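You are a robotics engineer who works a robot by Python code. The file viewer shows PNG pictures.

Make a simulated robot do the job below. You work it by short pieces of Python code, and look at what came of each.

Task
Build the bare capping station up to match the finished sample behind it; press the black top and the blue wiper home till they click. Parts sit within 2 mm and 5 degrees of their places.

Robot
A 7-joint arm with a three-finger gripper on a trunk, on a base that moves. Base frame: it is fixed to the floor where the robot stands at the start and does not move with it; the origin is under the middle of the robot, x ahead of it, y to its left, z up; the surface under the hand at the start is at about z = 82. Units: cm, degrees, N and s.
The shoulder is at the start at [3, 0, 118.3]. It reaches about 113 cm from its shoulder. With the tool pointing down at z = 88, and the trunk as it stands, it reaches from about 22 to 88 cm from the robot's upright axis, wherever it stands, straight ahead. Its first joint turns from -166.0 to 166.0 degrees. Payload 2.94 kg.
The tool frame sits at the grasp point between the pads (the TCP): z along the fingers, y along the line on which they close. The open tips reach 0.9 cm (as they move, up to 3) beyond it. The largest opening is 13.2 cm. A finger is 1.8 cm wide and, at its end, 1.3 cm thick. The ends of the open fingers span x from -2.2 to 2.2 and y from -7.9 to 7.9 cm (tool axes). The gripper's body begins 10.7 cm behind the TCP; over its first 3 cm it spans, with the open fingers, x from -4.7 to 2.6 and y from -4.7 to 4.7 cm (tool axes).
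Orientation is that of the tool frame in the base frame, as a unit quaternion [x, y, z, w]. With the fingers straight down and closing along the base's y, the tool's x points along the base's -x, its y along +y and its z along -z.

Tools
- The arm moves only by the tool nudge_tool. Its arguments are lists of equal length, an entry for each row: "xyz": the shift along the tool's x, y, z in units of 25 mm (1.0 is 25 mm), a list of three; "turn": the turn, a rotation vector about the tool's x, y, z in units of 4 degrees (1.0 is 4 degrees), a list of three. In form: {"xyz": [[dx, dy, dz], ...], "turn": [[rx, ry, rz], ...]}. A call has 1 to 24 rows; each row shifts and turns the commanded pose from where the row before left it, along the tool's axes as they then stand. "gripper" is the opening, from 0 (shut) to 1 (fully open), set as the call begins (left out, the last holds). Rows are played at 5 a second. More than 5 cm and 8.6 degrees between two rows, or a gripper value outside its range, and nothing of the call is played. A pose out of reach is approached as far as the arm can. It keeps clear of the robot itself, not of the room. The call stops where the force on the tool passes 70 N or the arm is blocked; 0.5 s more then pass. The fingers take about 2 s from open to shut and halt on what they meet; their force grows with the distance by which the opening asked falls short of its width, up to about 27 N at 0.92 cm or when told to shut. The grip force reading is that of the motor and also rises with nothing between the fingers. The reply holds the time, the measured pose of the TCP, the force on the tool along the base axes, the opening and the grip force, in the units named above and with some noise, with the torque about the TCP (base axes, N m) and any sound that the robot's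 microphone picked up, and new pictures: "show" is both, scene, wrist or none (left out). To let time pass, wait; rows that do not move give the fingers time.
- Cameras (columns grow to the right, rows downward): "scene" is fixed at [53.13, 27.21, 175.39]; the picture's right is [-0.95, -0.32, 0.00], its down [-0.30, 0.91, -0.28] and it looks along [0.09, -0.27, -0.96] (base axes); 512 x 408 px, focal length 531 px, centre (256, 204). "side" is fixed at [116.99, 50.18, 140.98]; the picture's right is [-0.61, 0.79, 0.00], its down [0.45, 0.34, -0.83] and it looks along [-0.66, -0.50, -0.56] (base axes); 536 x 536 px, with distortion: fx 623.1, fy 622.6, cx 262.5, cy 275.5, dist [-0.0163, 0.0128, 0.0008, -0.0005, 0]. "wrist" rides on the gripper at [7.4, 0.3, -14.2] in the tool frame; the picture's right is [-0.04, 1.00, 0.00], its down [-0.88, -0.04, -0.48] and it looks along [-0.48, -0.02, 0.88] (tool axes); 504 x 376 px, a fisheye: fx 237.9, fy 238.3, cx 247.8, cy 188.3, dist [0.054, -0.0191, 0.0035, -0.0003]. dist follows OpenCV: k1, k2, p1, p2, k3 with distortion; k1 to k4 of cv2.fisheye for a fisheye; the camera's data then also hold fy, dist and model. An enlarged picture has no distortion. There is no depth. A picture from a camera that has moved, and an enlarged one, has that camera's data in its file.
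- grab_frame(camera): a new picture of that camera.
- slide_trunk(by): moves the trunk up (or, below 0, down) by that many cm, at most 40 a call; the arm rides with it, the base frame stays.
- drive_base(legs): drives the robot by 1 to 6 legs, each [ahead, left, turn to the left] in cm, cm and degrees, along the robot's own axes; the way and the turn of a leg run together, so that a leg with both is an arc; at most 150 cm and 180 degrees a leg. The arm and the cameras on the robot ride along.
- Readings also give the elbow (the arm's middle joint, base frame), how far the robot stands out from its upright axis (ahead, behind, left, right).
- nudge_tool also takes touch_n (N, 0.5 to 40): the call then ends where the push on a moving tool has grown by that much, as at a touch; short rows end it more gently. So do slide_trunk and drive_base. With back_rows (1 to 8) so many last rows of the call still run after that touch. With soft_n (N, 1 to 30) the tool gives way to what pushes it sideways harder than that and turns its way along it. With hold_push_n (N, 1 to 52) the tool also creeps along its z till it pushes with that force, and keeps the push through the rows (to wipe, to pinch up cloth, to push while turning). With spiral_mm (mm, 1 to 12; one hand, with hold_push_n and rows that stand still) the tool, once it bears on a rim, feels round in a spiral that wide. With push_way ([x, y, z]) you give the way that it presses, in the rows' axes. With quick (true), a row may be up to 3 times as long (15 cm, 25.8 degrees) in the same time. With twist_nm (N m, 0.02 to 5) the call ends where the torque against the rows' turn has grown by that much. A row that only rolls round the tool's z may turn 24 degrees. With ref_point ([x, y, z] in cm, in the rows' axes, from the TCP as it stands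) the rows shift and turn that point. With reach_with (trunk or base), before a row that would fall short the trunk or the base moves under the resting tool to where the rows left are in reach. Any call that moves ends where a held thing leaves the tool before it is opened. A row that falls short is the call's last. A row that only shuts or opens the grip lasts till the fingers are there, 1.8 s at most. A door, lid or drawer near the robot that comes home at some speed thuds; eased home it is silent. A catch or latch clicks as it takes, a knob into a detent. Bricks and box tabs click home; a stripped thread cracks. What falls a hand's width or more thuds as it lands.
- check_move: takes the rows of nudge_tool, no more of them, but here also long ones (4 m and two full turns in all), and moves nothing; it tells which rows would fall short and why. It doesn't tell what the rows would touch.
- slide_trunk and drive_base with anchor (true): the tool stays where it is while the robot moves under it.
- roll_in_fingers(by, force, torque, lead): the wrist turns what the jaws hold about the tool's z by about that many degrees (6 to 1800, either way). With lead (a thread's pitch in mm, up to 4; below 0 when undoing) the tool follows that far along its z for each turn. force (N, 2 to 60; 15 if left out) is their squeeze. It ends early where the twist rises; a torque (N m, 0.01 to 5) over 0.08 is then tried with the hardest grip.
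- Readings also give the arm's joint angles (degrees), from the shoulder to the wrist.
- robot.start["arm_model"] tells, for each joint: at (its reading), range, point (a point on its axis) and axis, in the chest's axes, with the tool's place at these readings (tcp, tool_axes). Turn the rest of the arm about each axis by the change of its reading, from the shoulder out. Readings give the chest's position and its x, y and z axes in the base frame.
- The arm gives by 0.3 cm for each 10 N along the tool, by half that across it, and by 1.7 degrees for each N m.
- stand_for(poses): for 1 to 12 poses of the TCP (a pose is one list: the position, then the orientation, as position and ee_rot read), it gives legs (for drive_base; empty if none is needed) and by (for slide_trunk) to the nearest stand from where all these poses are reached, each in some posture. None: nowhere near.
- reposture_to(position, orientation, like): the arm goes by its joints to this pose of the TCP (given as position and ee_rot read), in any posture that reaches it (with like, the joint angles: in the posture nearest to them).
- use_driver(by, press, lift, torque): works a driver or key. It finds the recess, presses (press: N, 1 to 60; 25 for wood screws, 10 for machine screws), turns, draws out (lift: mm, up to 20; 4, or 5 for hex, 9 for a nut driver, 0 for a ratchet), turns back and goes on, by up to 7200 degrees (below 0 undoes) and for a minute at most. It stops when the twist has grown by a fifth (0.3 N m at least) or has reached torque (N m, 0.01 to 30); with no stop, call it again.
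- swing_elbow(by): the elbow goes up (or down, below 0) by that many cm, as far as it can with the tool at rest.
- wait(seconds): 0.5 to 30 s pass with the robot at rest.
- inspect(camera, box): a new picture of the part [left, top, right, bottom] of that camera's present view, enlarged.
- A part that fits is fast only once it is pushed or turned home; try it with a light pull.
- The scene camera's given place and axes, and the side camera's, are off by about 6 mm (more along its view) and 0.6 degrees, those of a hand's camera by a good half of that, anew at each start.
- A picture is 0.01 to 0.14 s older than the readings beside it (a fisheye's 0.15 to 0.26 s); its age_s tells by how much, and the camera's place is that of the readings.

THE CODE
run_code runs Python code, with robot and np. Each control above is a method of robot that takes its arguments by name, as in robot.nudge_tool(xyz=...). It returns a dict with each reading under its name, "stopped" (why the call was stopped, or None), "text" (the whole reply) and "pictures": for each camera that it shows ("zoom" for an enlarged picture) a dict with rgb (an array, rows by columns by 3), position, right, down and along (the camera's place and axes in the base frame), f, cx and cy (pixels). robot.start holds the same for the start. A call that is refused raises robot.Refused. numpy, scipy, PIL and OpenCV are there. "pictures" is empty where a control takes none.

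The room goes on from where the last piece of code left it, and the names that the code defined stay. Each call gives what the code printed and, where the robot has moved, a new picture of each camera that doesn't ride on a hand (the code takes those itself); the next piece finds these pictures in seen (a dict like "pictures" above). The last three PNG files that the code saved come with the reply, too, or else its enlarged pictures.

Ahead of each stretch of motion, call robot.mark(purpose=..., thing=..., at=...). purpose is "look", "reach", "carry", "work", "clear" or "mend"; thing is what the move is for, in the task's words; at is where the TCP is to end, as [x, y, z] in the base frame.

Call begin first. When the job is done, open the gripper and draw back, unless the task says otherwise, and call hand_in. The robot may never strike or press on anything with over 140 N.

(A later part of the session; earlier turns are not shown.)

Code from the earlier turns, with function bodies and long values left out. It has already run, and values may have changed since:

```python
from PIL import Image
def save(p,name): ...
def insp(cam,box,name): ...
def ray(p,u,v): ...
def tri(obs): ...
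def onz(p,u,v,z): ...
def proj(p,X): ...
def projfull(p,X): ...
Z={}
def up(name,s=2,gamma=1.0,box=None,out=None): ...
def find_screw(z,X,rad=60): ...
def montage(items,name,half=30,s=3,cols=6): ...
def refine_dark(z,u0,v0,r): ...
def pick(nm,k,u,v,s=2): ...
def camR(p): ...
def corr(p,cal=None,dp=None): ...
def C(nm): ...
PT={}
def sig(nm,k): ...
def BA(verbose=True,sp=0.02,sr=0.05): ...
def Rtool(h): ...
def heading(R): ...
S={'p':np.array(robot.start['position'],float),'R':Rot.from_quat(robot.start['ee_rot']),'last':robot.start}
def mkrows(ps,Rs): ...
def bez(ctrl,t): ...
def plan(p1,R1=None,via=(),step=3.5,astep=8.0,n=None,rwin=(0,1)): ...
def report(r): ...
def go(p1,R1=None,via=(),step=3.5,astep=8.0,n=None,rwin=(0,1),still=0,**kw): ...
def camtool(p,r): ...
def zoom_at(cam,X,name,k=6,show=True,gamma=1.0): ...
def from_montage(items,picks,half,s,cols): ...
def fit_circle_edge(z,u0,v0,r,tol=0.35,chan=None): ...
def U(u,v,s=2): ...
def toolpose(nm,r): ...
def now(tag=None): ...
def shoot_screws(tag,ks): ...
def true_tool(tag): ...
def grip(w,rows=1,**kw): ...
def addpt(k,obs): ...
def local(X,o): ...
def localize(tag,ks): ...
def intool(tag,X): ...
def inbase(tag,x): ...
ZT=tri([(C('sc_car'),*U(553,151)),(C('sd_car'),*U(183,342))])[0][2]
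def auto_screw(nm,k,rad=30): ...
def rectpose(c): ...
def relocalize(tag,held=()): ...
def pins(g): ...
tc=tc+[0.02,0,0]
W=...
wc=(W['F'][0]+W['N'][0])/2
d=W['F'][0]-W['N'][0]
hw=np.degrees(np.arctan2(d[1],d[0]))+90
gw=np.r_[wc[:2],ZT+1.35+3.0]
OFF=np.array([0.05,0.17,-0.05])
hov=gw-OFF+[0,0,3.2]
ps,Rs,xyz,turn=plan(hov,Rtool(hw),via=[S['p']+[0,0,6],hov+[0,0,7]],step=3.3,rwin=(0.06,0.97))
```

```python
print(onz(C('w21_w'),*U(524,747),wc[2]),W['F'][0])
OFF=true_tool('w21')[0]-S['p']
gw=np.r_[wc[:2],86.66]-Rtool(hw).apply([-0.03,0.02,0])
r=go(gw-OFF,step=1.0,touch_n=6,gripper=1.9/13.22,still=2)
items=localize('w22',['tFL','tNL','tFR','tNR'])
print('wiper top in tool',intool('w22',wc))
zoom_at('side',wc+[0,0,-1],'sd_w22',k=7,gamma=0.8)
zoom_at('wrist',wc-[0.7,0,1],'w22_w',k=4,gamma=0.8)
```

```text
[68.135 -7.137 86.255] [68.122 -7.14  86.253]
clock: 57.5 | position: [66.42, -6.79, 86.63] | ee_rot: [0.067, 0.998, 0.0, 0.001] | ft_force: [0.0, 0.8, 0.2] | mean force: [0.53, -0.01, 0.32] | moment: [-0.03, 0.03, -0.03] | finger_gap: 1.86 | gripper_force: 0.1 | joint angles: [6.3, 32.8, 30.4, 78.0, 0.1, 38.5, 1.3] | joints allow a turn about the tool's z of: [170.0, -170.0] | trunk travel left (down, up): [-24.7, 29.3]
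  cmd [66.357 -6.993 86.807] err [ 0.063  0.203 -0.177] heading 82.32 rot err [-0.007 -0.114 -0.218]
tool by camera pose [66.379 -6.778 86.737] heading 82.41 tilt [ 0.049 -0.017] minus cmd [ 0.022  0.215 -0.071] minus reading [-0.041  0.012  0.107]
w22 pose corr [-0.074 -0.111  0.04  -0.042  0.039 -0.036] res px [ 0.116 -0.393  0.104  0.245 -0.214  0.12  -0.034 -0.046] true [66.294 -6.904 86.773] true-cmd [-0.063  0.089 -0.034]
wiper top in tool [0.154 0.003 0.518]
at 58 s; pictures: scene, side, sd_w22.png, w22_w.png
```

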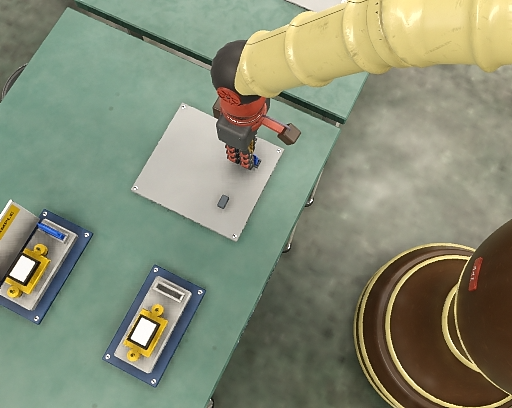

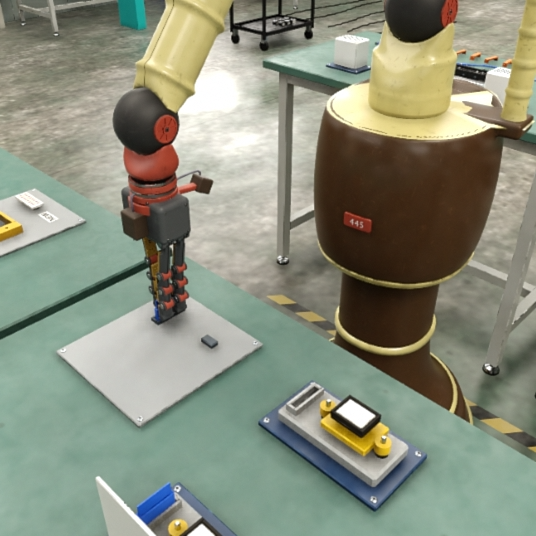

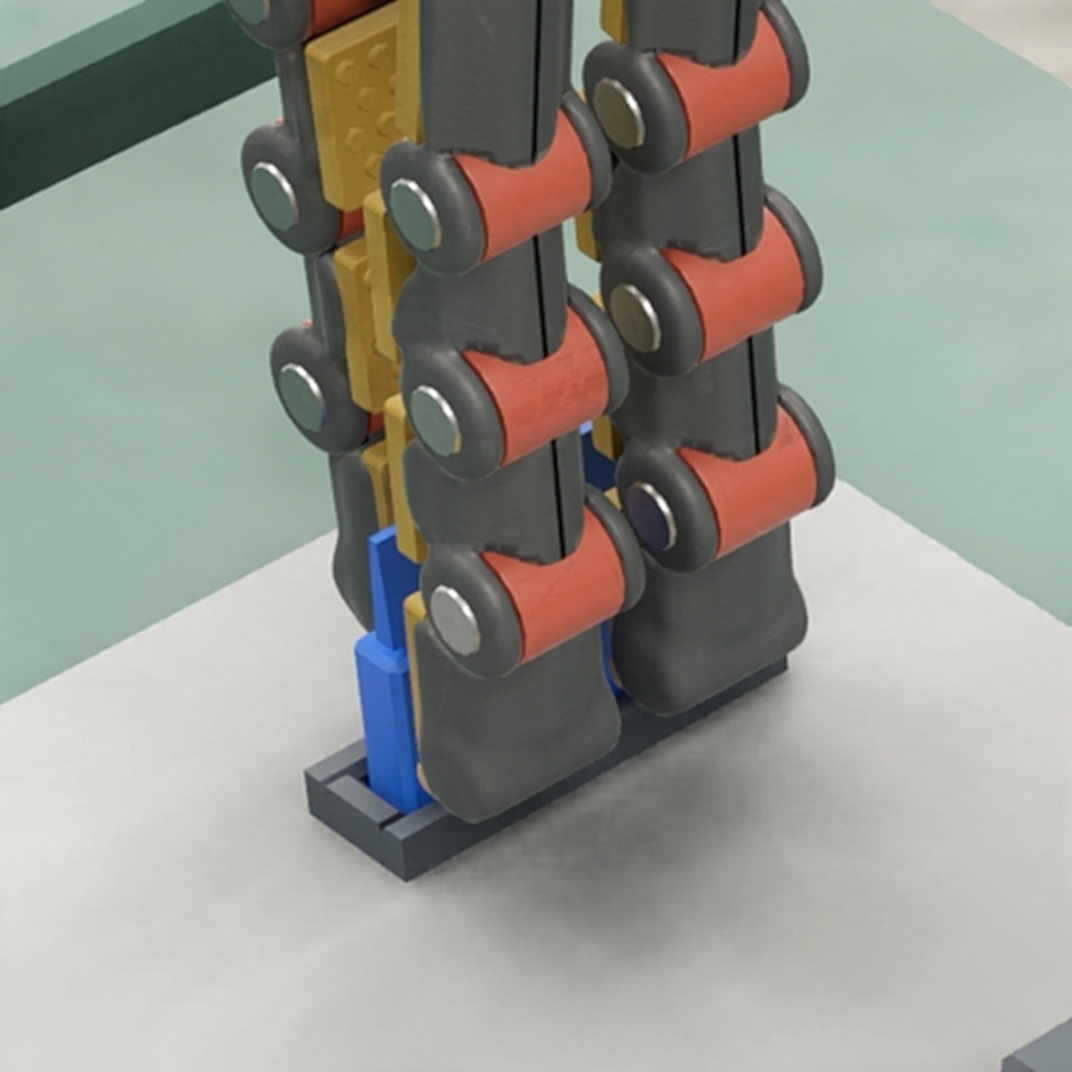

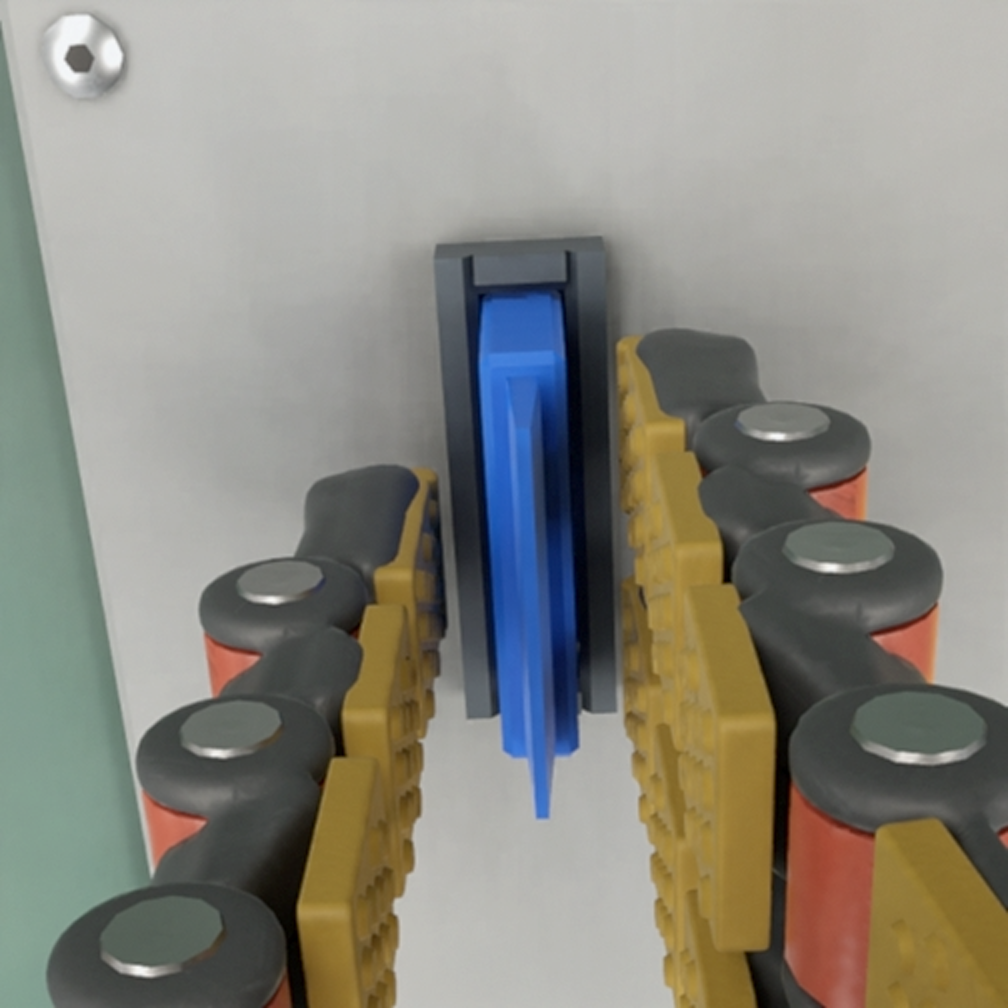

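```python
r=go(S['p']+[-0.08,0.01,-0.08],n=1,gripper=0.0,still=5)
items=localize('w23',['tFL','tNL','tFR','tNR'])
print('wiper top in tool',intool('w23',wc))
zoom_at('side',wc+[1,0,-1],'sd_w23',k=9,gamma=0.8)
zoom_at('wrist',wc-[0.7,0,1],'w23_w',k=5,gamma=0.8)
print({k:(proj(C('w23_w'),v[0])[0]+.5)*2-.5 for k,v in W.items()})
print({k:(proj(C('sd_w23'),v[0])[0]+.5)*2-.5 for k,v in W.items()})
```

```text
clock: 58.8 | position: [66.26, -6.81, 86.6] | ee_rot: [0.067, 0.998, 0.0, 0.001] | ft_force: [0.2, 0.5, -0.4] | mean force: [-0.09, 0.05, 0.31] | moment: [-0.05, -0.01, -0.01] | finger_gap: 0.8 | gripper_force: 26.7 | joint angles: [6.2, 32.8, 30.5, 78.1, 0.1, 38.4, 1.4] | joints allow a turn about the tool's z of: [170.0, -170.0] | trunk travel left (down, up): [-24.7, 29.3]
  cmd [66.277 -6.983 86.727] err [-0.017  0.173 -0.127] heading 82.32 rot err [-0.007 -0.114 -0.218]
tool by camera pose [66.448 -6.764 86.606] heading 82.38 tilt [ 0.045 -0.031] minus cmd [ 0.17   0.218 -0.121] minus reading [0.188 0.046 0.006]
w23 pose corr [-0.27  -0.057  0.006 -0.059  0.056 -0.005] res px [ 0.119 -0.497  0.075  0.213 -0.165  0.206 -0.037 -0.076] true [66.164 -6.837 86.607] true-cmd [-0.113  0.146 -0.12 ]
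wiper top in tool [ 0.016 -0.046  0.352]
{'F': array([549.434, 925.633]), 'N': array([523.202, 432.879]), 'bF': array([580.06 , 835.954]), 'bN': array([556.068, 349.143])}
{'F': array([424.632, 480.891]), 'N': array([801.27 , 281.506]), 'bF': array([454.614, 630.808]), 'bN': array([840.644, 424.392])}
at 59 s; pictures: scene, side, sd_w23.png, w23_w.png
```

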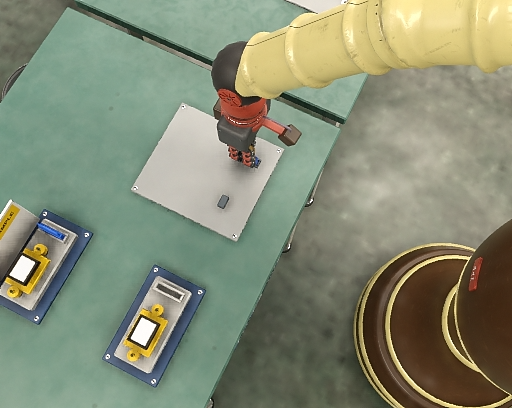

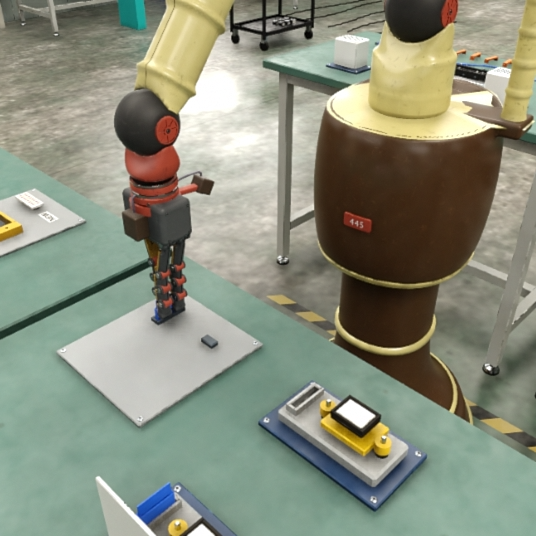

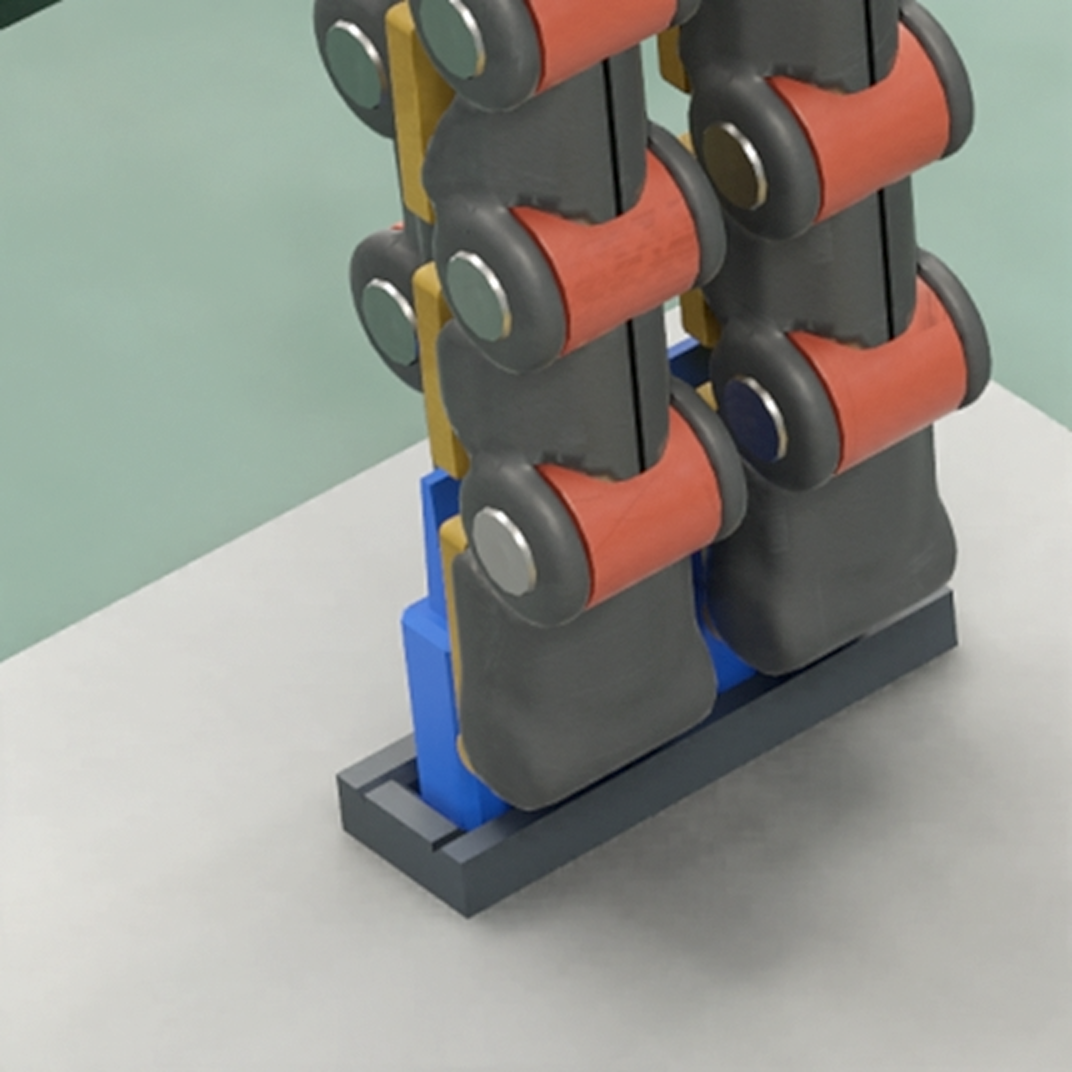

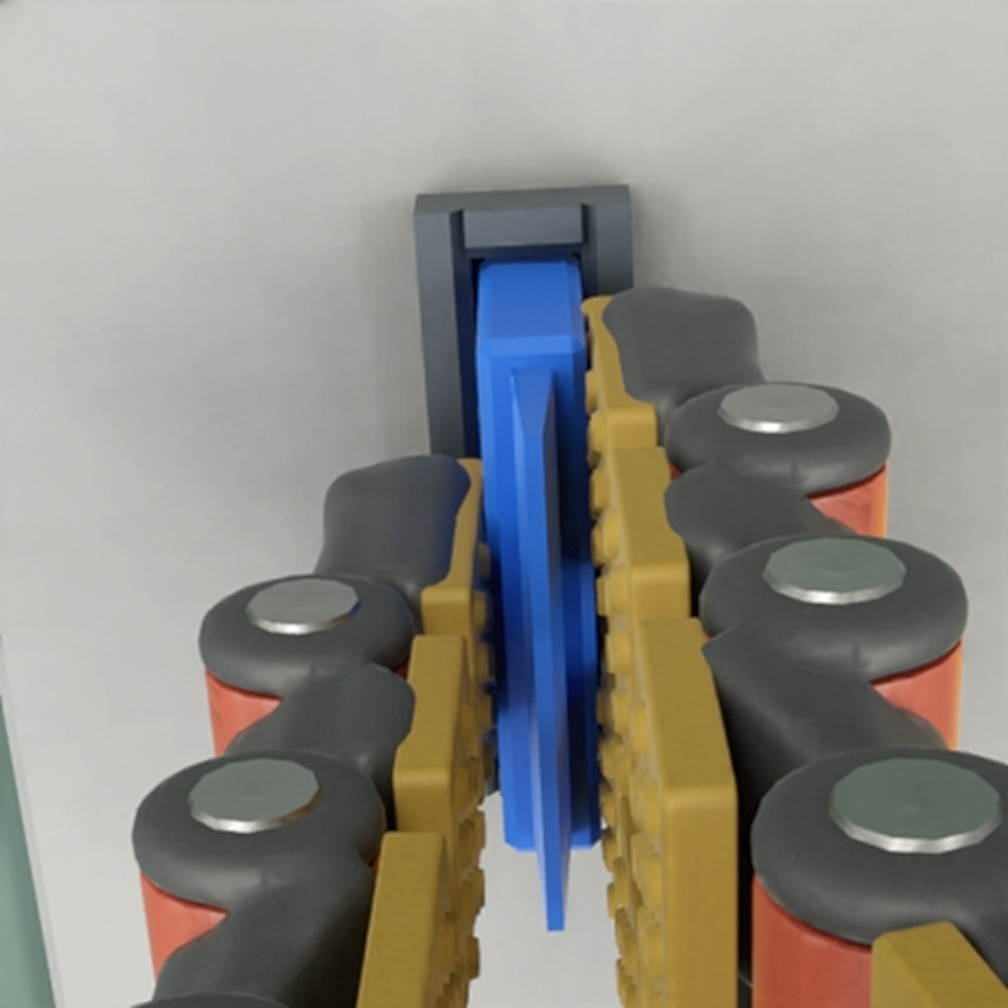

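```python
Fw=tri([(C('w23_w'),*U(556,931)),(C('sd_w23'),*U(425,482))]);print(Fw)
Fw=onz(C('w23_w'),*U(556,931),wc[2]+0.015);Nw=onz(C('w23_w'),*U(532,436),wc[2]+0.015)
WF,WN=intool('w23',Fw),intool('w23',Nw);print(WF,WN)
WT=(WF+WN)/2;WB=WT+[0,0,3.79]
print('body mid',intool('w23',onz(C('w23_w'),*U(531,354),84.87)),'foot mid',intool('w23',onz(C('w23_w'),*U(528,262),82.5)))
slot=np.mean([PT[k] for k in ('slFR','slFL','slNR','slNL')],0);print(slot,local(slot,(PT['postL']+PT['postR'])/2))
d=WF-WN;dh=np.degrees(np.arctan2(d[1],-d[0]));print(dh)
Rw=Rtool(82.52+0.1)
OFF=np.array([-0.08,0.18,-0.1])
tgt=slot+[0,0,0.55]-Rw.apply(WB)
robot.mark(purpose='carry',thing='blue wiper into its slot',at=(tgt-[0,0,1.2]).tolist())
r=go(tgt-OFF,Rw,via=[S['p']+[0,0,5],S['p']+[0,0,9],tgt+[0,0,5]],step=3.0,rwin=(0.1,0.9),still=4)
items=localize('w24',['sNR','sNL','sFR','tNL','tFL']);up('wfull')
zoom_at('side',slot+[0.7,0,1],'sd_w24',k=8,gamma=0.8)
zoom_at('wrist',slot+[-0.7,0,2],'w24_w',k=4.5,gamma=0.8)
print('need',slot-inbase('w24',WB))
for nm in ('w24_w','sd_w24'):
    print(nm,{k:(proj(C(nm),v)[0]+.5)*2-.5 for k,v in {'F':inbase('w24',WF),'N':inbase('w24',WN),**{k:PT[k] for k in ('slFR','slFL','slNR','slNL')}}.items()})
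```

```text
(array([68.158, -7.096, 86.284]), array([0.001, 0.001]))
[-2.021  0.008  0.337] [1.992 0.007 0.337]
body mid [2.093 0.008 1.737] foot mid [ 2.071 -0.012  4.107]
[70.299 21.019 85.467] [-0.016 -7.603 -1.822]
0.00517583058785354
clock: 62.5 | position: [70.32, 21.07, 90.09] | ee_rot: [0.067, 0.998, 0.0, 0.001] | ft_force: [-0.9, 1.0, -0.5] | mean force: [0.2, -0.05, -0.11] | moment: [0.01, 0.0, -0.01] | finger_gap: 0.8 | gripper_force: 27.0 | joint angles: [-17.4, 39.4, 24.5, 67.6, 0.0, 48.2, 25.1] | joints allow a turn about the tool's z of: [140.0, -190.0] | trunk travel left (down, up): [-24.7, 29.3]
  cmd [70.364 20.834 90.245] err [-0.044  0.236 -0.155] heading 82.32 rot err [-0.007 -0.114 -0.301]
tool by camera pose [70.321 21.153 90.259] heading 82.42 tilt [-0.107 -0.097] minus cmd [-0.043  0.319  0.014] minus reading [0.001 0.083 0.169]
miss sFR ((np.float64(247.91945398726597), np.float64(270.354403282978)), np.float64(9.830371833260305))
w24 pose corr [-0.112 -0.049 -0.042 -0.038 -0.058 -0.029] res px [-0.059 -0.375 -0.059  0.058  0.374  0.177 -0.297  0.26 ] true [70.223 21.091 90.225] true-cmd [-0.141  0.257 -0.019]
need [ 0.065 -0.068 -0.631]
w24_w {'F': array([546.747, 919.836]), 'N': array([525.323, 477.934]), 'slFR': array([461.826, 748.886]), 'slFL': array([616.473, 742.059]), 'slNR': array([427.438, 258.196]), 'slNL': array([603.437, 248.631])}
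sd_w24 {'F': array([438.265, 286.01 ]), 'N': array([791.652,  24.981]), 'slFR': array([273.248, 698.21 ]), 'slFL': array([433.025, 809.781]), 'slNR': array([722.782, 354.246]), 'slNL': array([883.552, 457.679])}
at 63 s; pictures: scene, side, wfull.png, sd_w24.png, w24_w.png
```

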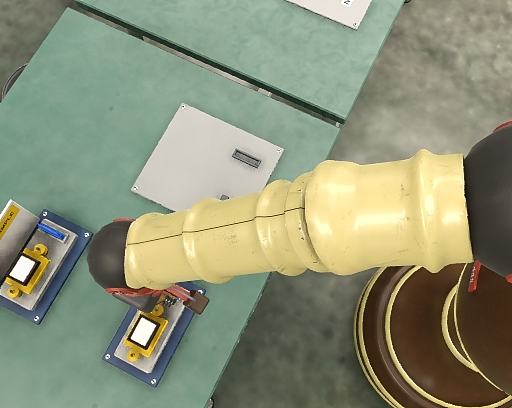

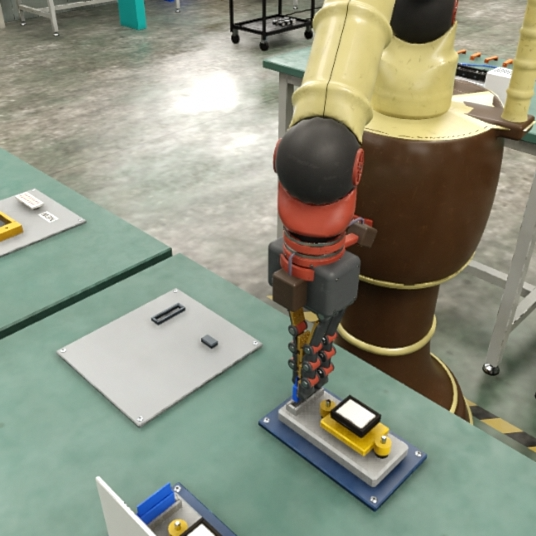

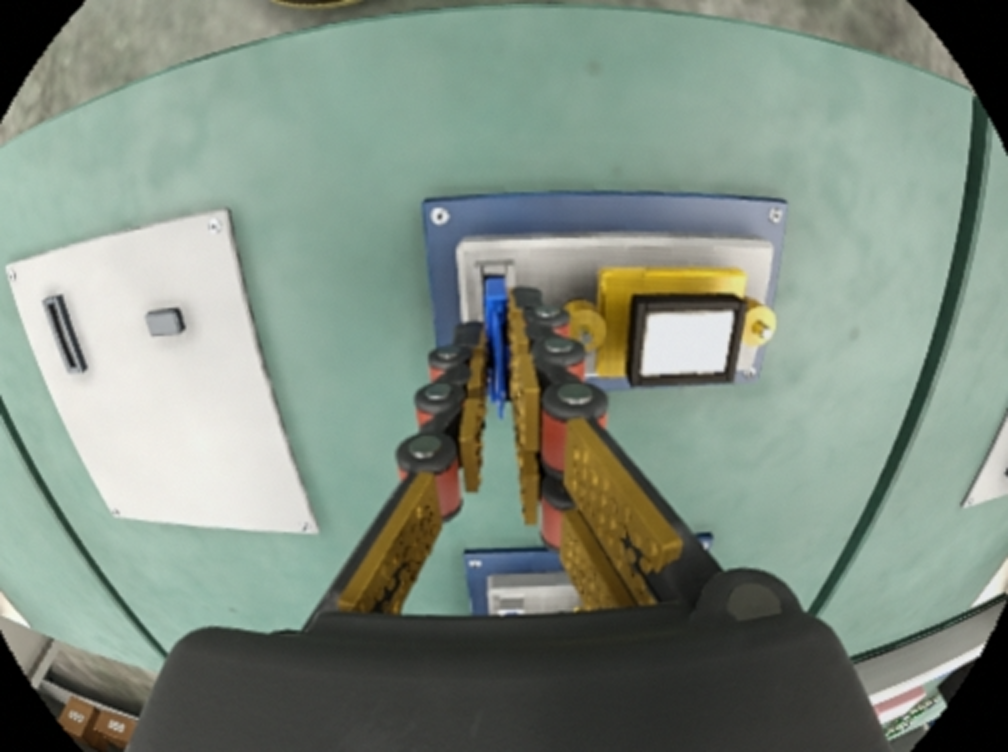

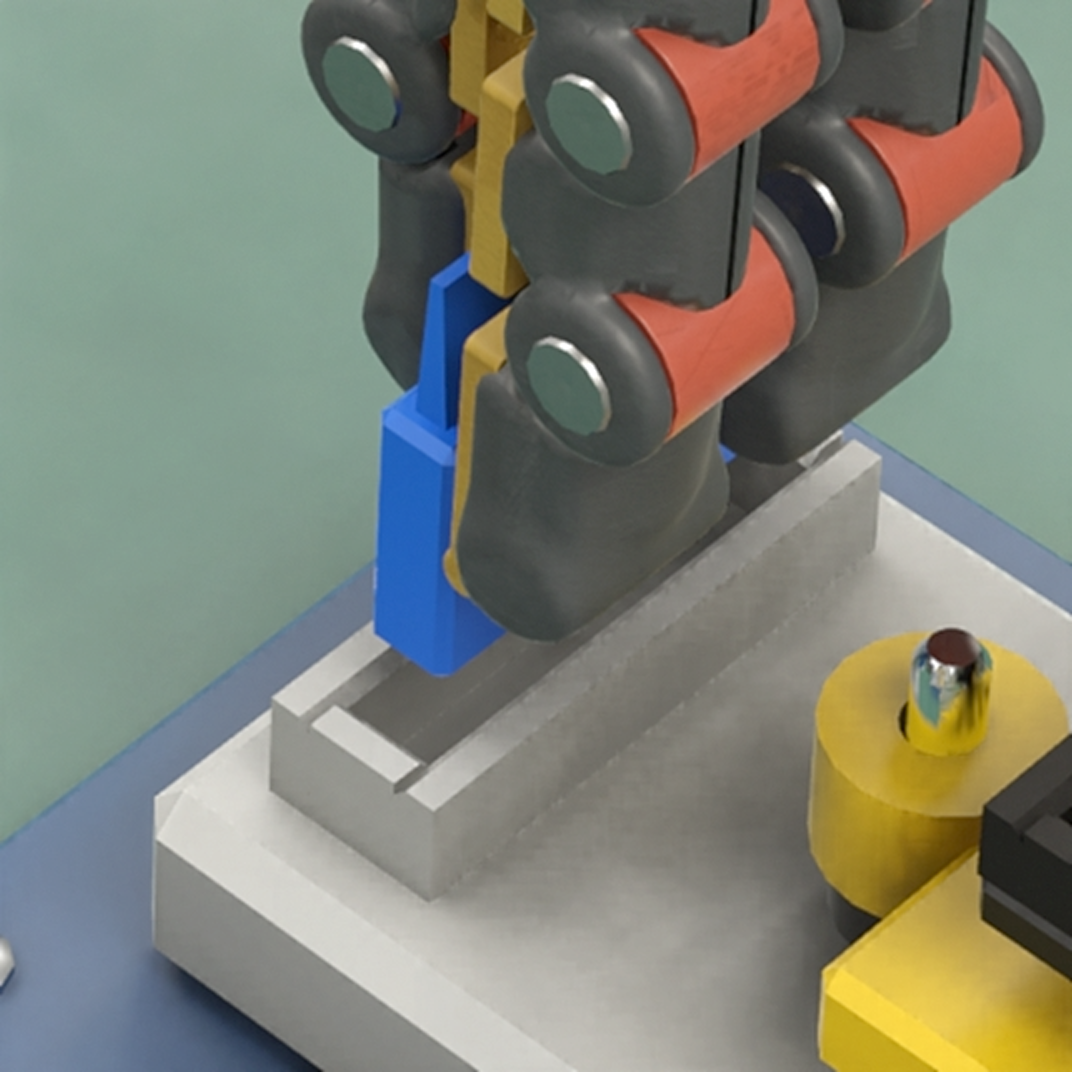

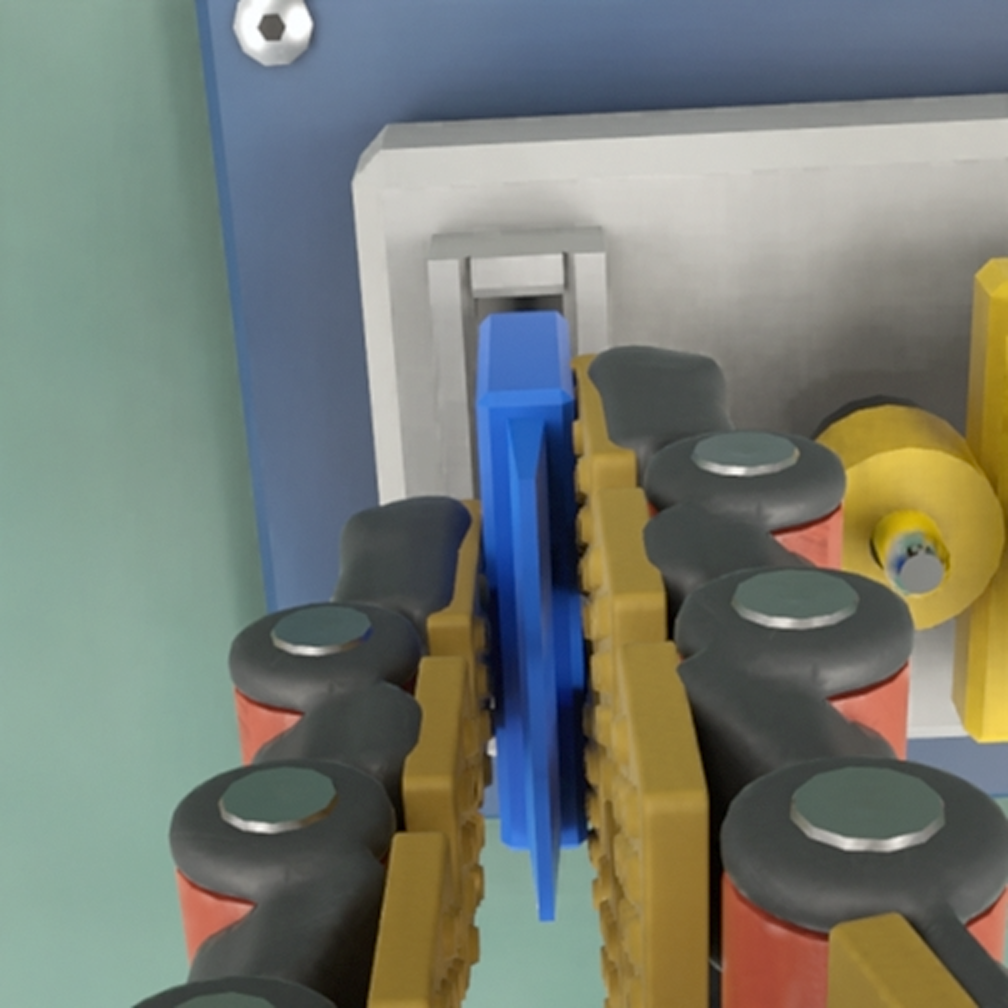

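```python
tp=true_tool('w24')[0]
robot.mark(purpose='work',thing='blue wiper, pressed home till it clicks',at=(tp+[0.08,-0.055,-1.63]).tolist())
p1=S['p']+[0.075,-0.055,-1.85]
r=go(p1,via=[p1+[0,0,1.85],p1+[0,0,1.8],p1+[0,0,1.7]],step=0.22,touch_n=14,still=3)
items=localize('w25',['sNR','sNL','tNL','tFL'])
zoom_at('side',slot+[0.7,0,1],'sd_w25',k=8,gamma=0.8)
zoom_at('wrist',slot+[-0.7,0,1],'w25_w',k=4.5,gamma=0.8)
print('foot - slot',inbase('w25',WB)-slot,'blade top local',local(inbase('w25',WT),(PT['postL']+PT['postR'])/2))
for nm in ('w25_w','sd_w25'):
    print(nm,{k:(proj(C(nm),v)[0]+.5)*2-.5 for k,v in {'F':inbase('w25',WF),'N':inbase('w25',WN)}.items()})
```

```text
clock: 65.7 | position: [70.34, 21.12, 88.42] | ee_rot: [0.067, 0.998, 0.0, -0.001] | ft_force: [-6.2, 0.3, 10.0] | mean force: [-6.63, 0.21, 10.12] | moment: [0.0, 0.1, 0.01] | finger_gap: 0.8 | gripper_force: 27.2 | joint angles: [-17.3, 41.2, 24.7, 66.5, 0.2, 47.5, 24.8] | joints allow a turn about the tool's z of: [140.0, -190.0] | trunk travel left (down, up): [-24.7, 29.3] | heard: snap
  cmd [70.439 20.779 88.395] err [-0.099  0.341  0.025] heading 82.32 rot err [ 0.007  0.114 -0.301]
tool by camera pose [70.331 21.083 88.602] heading 82.45 tilt [-0.147 -0.033] minus cmd [-0.108  0.304  0.207] minus reading [-0.009 -0.037  0.182]
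w25 pose corr [-0.021 -0.049  0.009 -0.017 -0.04  -0.019] res px [-0.041 -0.285  0.018  0.08   0.212  0.262 -0.233  0.093] true [70.32  21.028 88.616] true-cmd [-0.119  0.249  0.222]
foot - slot [ 0.028  0.01  -0.978] blade top local [ 0.017 -7.585  0.99 ]
w25_w {'F': array([537.197, 893.039]), 'N': array([515.725, 450.183])}
sd_w25 {'F': array([417.633, 447.917]), 'N': array([767.374, 184.239])}
at 66 s; pictures: scene, side, sd_w25.png, w25_w.png
```

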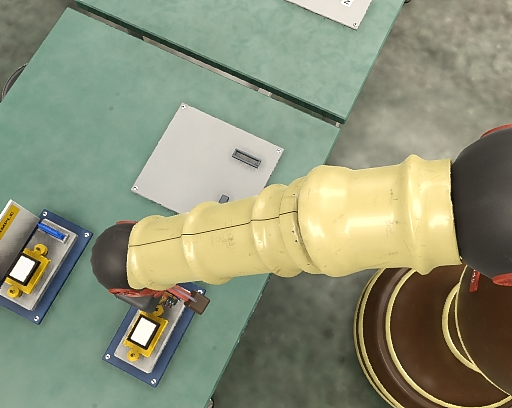

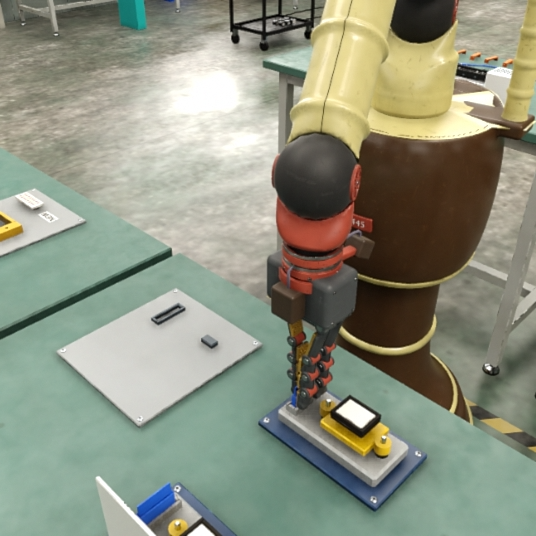

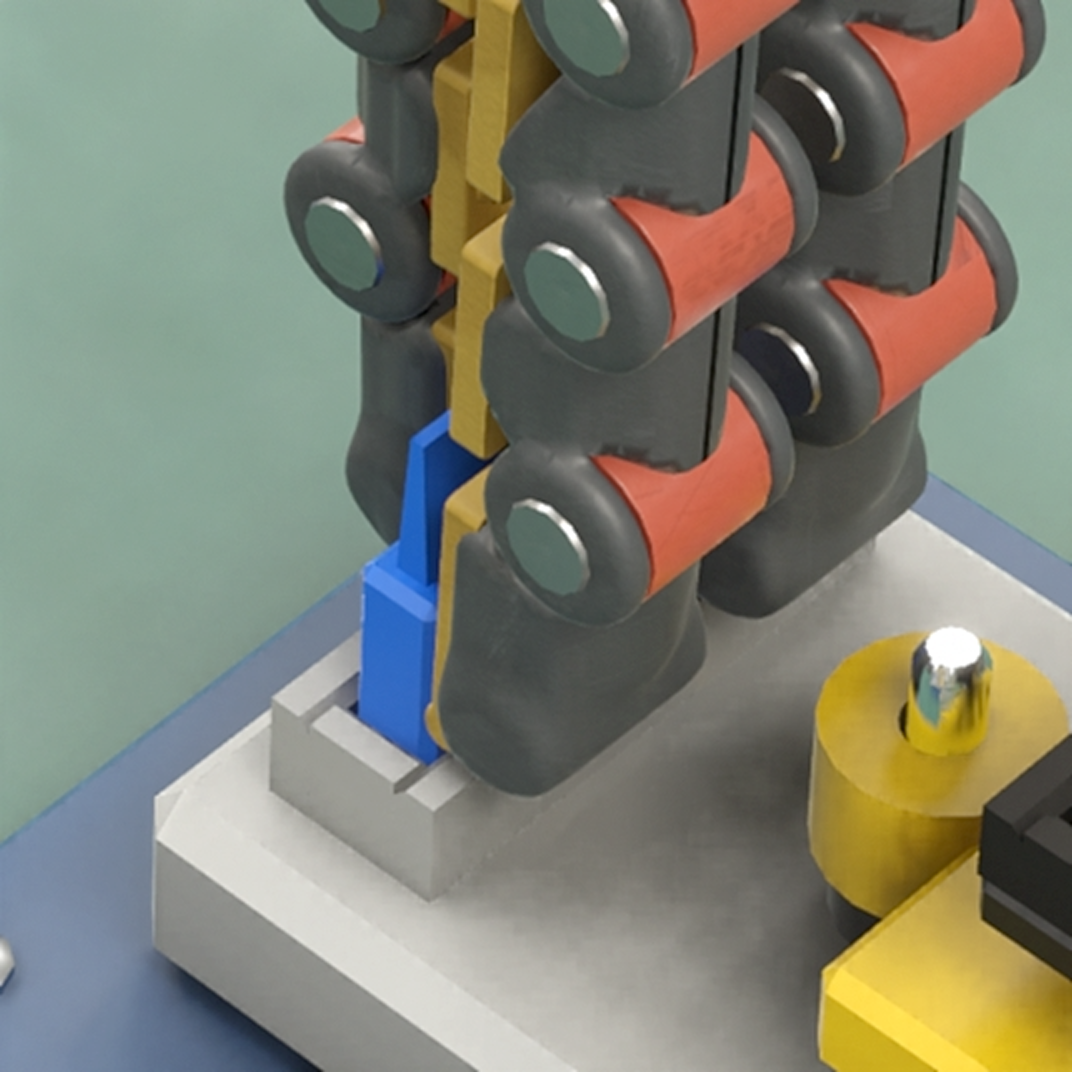

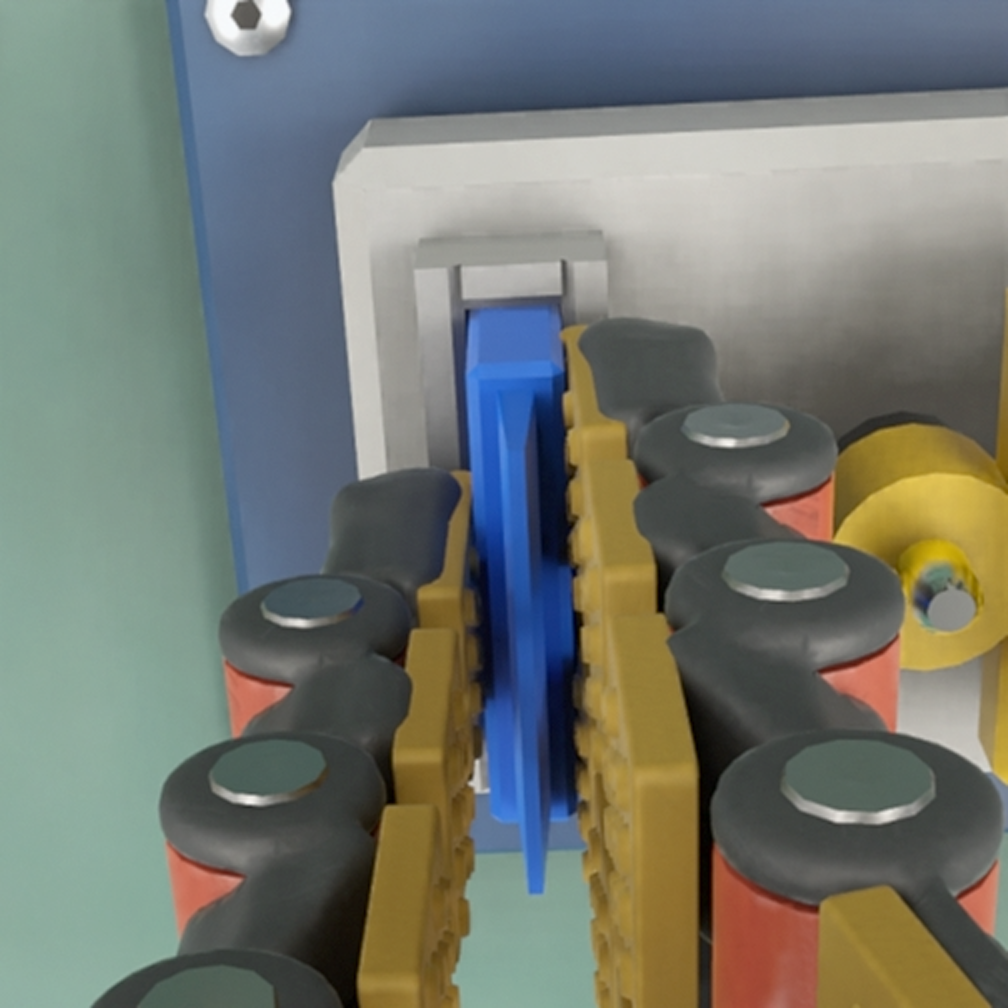

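```python
robot.mark(purpose='work',thing='blue wiper, light pull to check the fit',at=true_tool('w25')[0].tolist())
r=go(S['p']+[-0.02,0,0.42],n=3,still=3)
items=localize('w26',['sNR','sNL','tNL','tFL'])
print('foot - slot',inbase('w26',WB)-slot)
zoom_at('side',slot+[0.7,0,1],'sd_w26',k=8,show=False)
Image.fromarray(np.hstack([Z['sd_w25']['rgb'],Z['sd_w26']['rgb']])).save('m.png')
```

```text
clock: 67.0 | position: [70.34, 21.13, 88.42] | ee_rot: [0.067, 0.998, 0.0, -0.002] | ft_force: [-3.7, 1.1, 1.7] | mean force: [-4.56, 0.32, 2.36] | moment: [0.02, -0.01, 0.0] | finger_gap: 0.8 | gripper_force: 26.5 | joint angles: [-17.3, 40.9, 24.8, 66.7, 0.1, 47.4, 24.8] | joints allow a turn about the tool's z of: [140.0, -190.0] | trunk travel left (down, up): [-24.7, 29.3]
  cmd [70.419 20.779 88.815] err [-0.079  0.351 -0.395] heading 82.32 rot err [ 0.015  0.229 -0.301]
tool by camera pose [70.332 21.088 88.604] heading 82.45 tilt [-0.224 -0.093] minus cmd [-0.087  0.309 -0.211] minus reading [-0.008 -0.042  0.184]
w26 pose corr [-0.026 -0.048  0.003 -0.033 -0.054 -0.007] res px [-0.037 -0.272 -0.03   0.043  0.231  0.197 -0.204  0.184] true [70.319 21.031 88.614] true-cmd [-0.1    0.252 -0.2  ]
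foot - slot [ 0.023  0.008 -0.98 ]
at 67 s; pictures: scene, side, m.png
```

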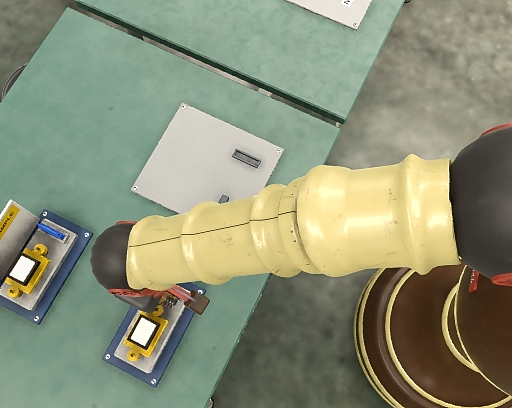

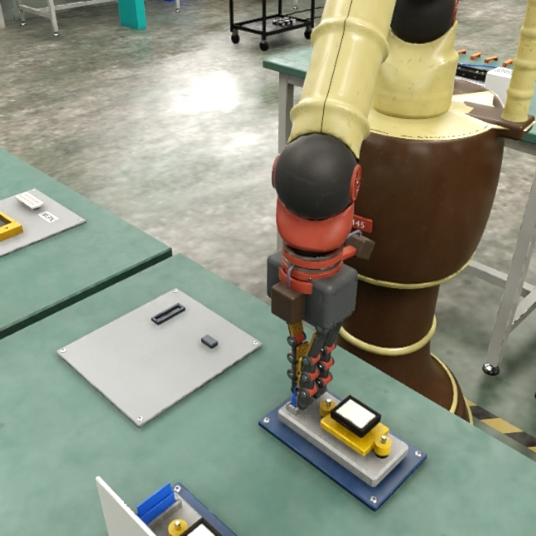

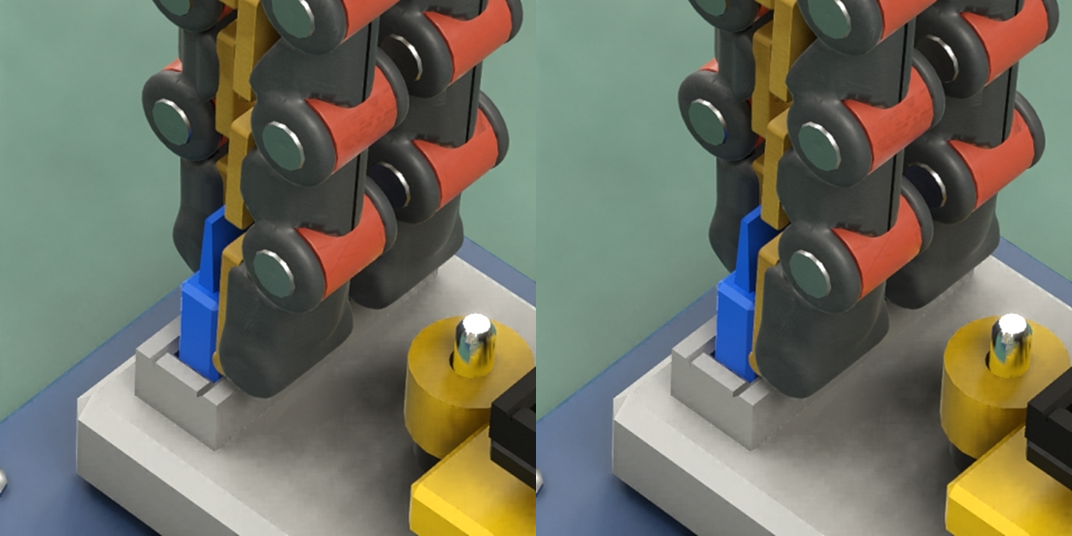

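```python
r=go(S['p']+[-0.03,0,0.30],n=2,still=3)
items=localize('w27',['sNR','sNL','tNL','tFL'])
print('foot - slot',inbase('w27',WB)-slot)
zoom_at('side',slot+[0.7,0,1],'sd_w27',k=8,show=False)
Image.fromarray(np.hstack([Z['sd_w25']['rgb'],Z['sd_w27']['rgb']])).save('m.png')
```

```text
clock: 68.1 | position: [70.48, 21.05, 88.72] | ee_rot: [0.067, 0.998, 0.0, -0.003] | ft_force: [-3.3, 0.1, -0.6] | mean force: [-2.36, 0.78, -1.77] | moment: [0.0, 0.11, 0.05] | finger_gap: 0.8 | gripper_force: 26.4 | joint angles: [-17.3, 40.7, 24.7, 66.8, 0.2, 47.7, 24.8] | joints allow a turn about the tool's z of: [140.0, -190.0] | trunk travel left (down, up): [-24.7, 29.3] | heard: pop
  cmd [70.389 20.779 89.115] err [ 0.091  0.271 -0.395] heading 82.32 rot err [ 0.022  0.343 -0.301]
tool by camera pose [70.497 21.08  88.861] heading 82.4 tilt [-0.162 -0.062] minus cmd [ 0.108  0.301 -0.254] minus reading [0.017 0.03  0.141]
w27 pose corr [-0.154 -0.048 -0.214 -0.031 -0.019  0.022] res px [-0.047 -0.293 -0.091 -0.013  0.234  0.203 -0.123  0.166] true [70.348 21.027 88.65 ] true-cmd [-0.041  0.248 -0.464]
foot - slot [ 0.054  0.007 -0.944]
at 68 s; pictures: scene, side, m.png
```

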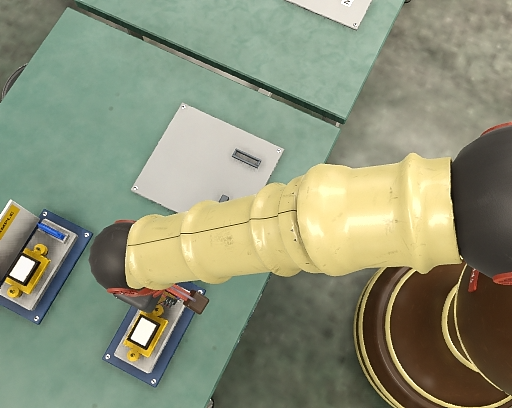

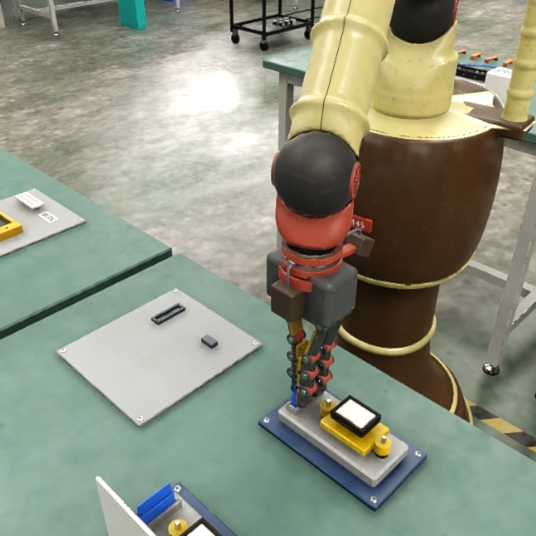

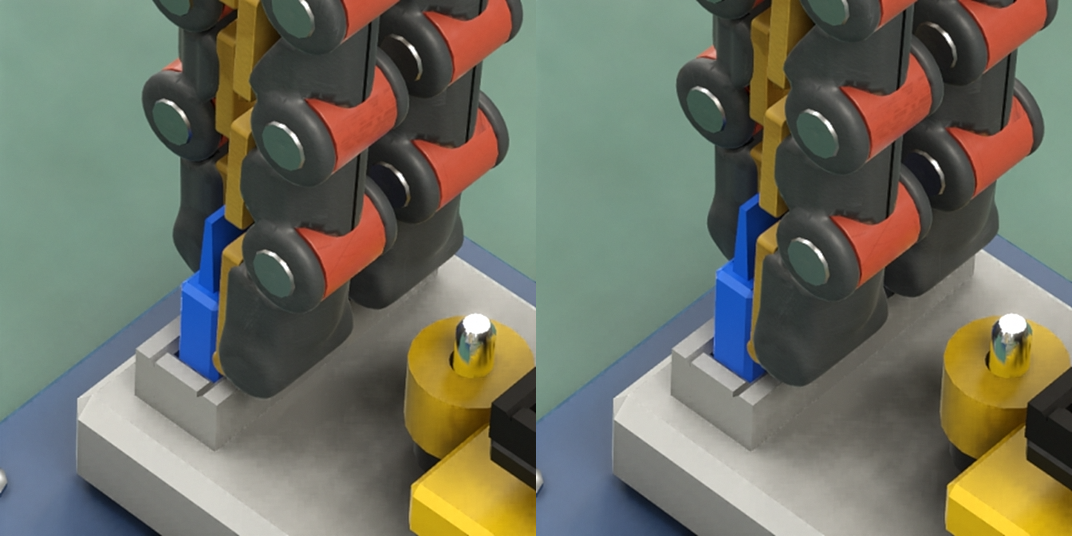

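```python
robot.mark(purpose='mend',thing='blue wiper, lifted clear after the pull freed it',at=(true_tool('w25')[0]+[0,0,1.15]).tolist())
r=go(S['p']+[-0.06,0,0.85],n=3,still=4)
items=localize('w28',['sNR','sNL','tNL','tFL'])
print('foot - slot',inbase('w28',WB)-slot)
zoom_at('side',slot+[0.7,0,1],'sd_w28',k=8,gamma=0.8)
zoom_at('wrist',slot+[-0.7,0,2],'w28_w',k=4.5,gamma=0.8)
for nm in ('w28_w','sd_w28'):
    print(nm,{k:(proj(C(nm),v)[0]+.5)*2-.5 for k,v in {'F':inbase('w28',WF),'N':inbase('w28',WN)}.items()})
```

```text
clock: 69.6 | position: [70.41, 21.09, 89.67] | ee_rot: [0.068, 0.998, 0.0, 0.001] | ft_force: [0.3, -0.3, 0.2] | mean force: [0.09, 0.08, -0.04] | moment: [-0.04, 0.02, 0.01] | finger_gap: 0.8 | gripper_force: 27.5 | joint angles: [-17.3, 39.9, 24.5, 67.2, 0.0, 48.1, 25.0] | joints allow a turn about the tool's z of: [140.0, -190.0] | trunk travel left (down, up): [-24.7, 29.3]
  cmd [70.329 20.779 89.965] err [ 0.081  0.311 -0.295] heading 82.2 rot err [-0.007 -0.114 -0.416]
tool by camera pose [70.505 21.027 89.882] heading 82.42 tilt [ 0.073 -0.123] minus cmd [ 0.176  0.248 -0.082] minus reading [ 0.095 -0.063  0.212]
w28 pose corr [-0.066 -0.011 -0.033  0.004  0.028 -0.037] res px [ 0.13  -0.229  0.038  0.07  -0.031  0.424 -0.249 -0.207] true [70.431 21.012 89.845] true-cmd [ 0.102  0.233 -0.119]
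foot - slot [ 0.151 -0.01   0.251]
w28_w {'F': array([537.148, 929.058]), 'N': array([515.723, 487.153])}
sd_w28 {'F': array([411.868, 334.584]), 'N': array([765.551,  73.092])}
at 70 s; pictures: scene, side, sd_w28.png, w28_w.png
```

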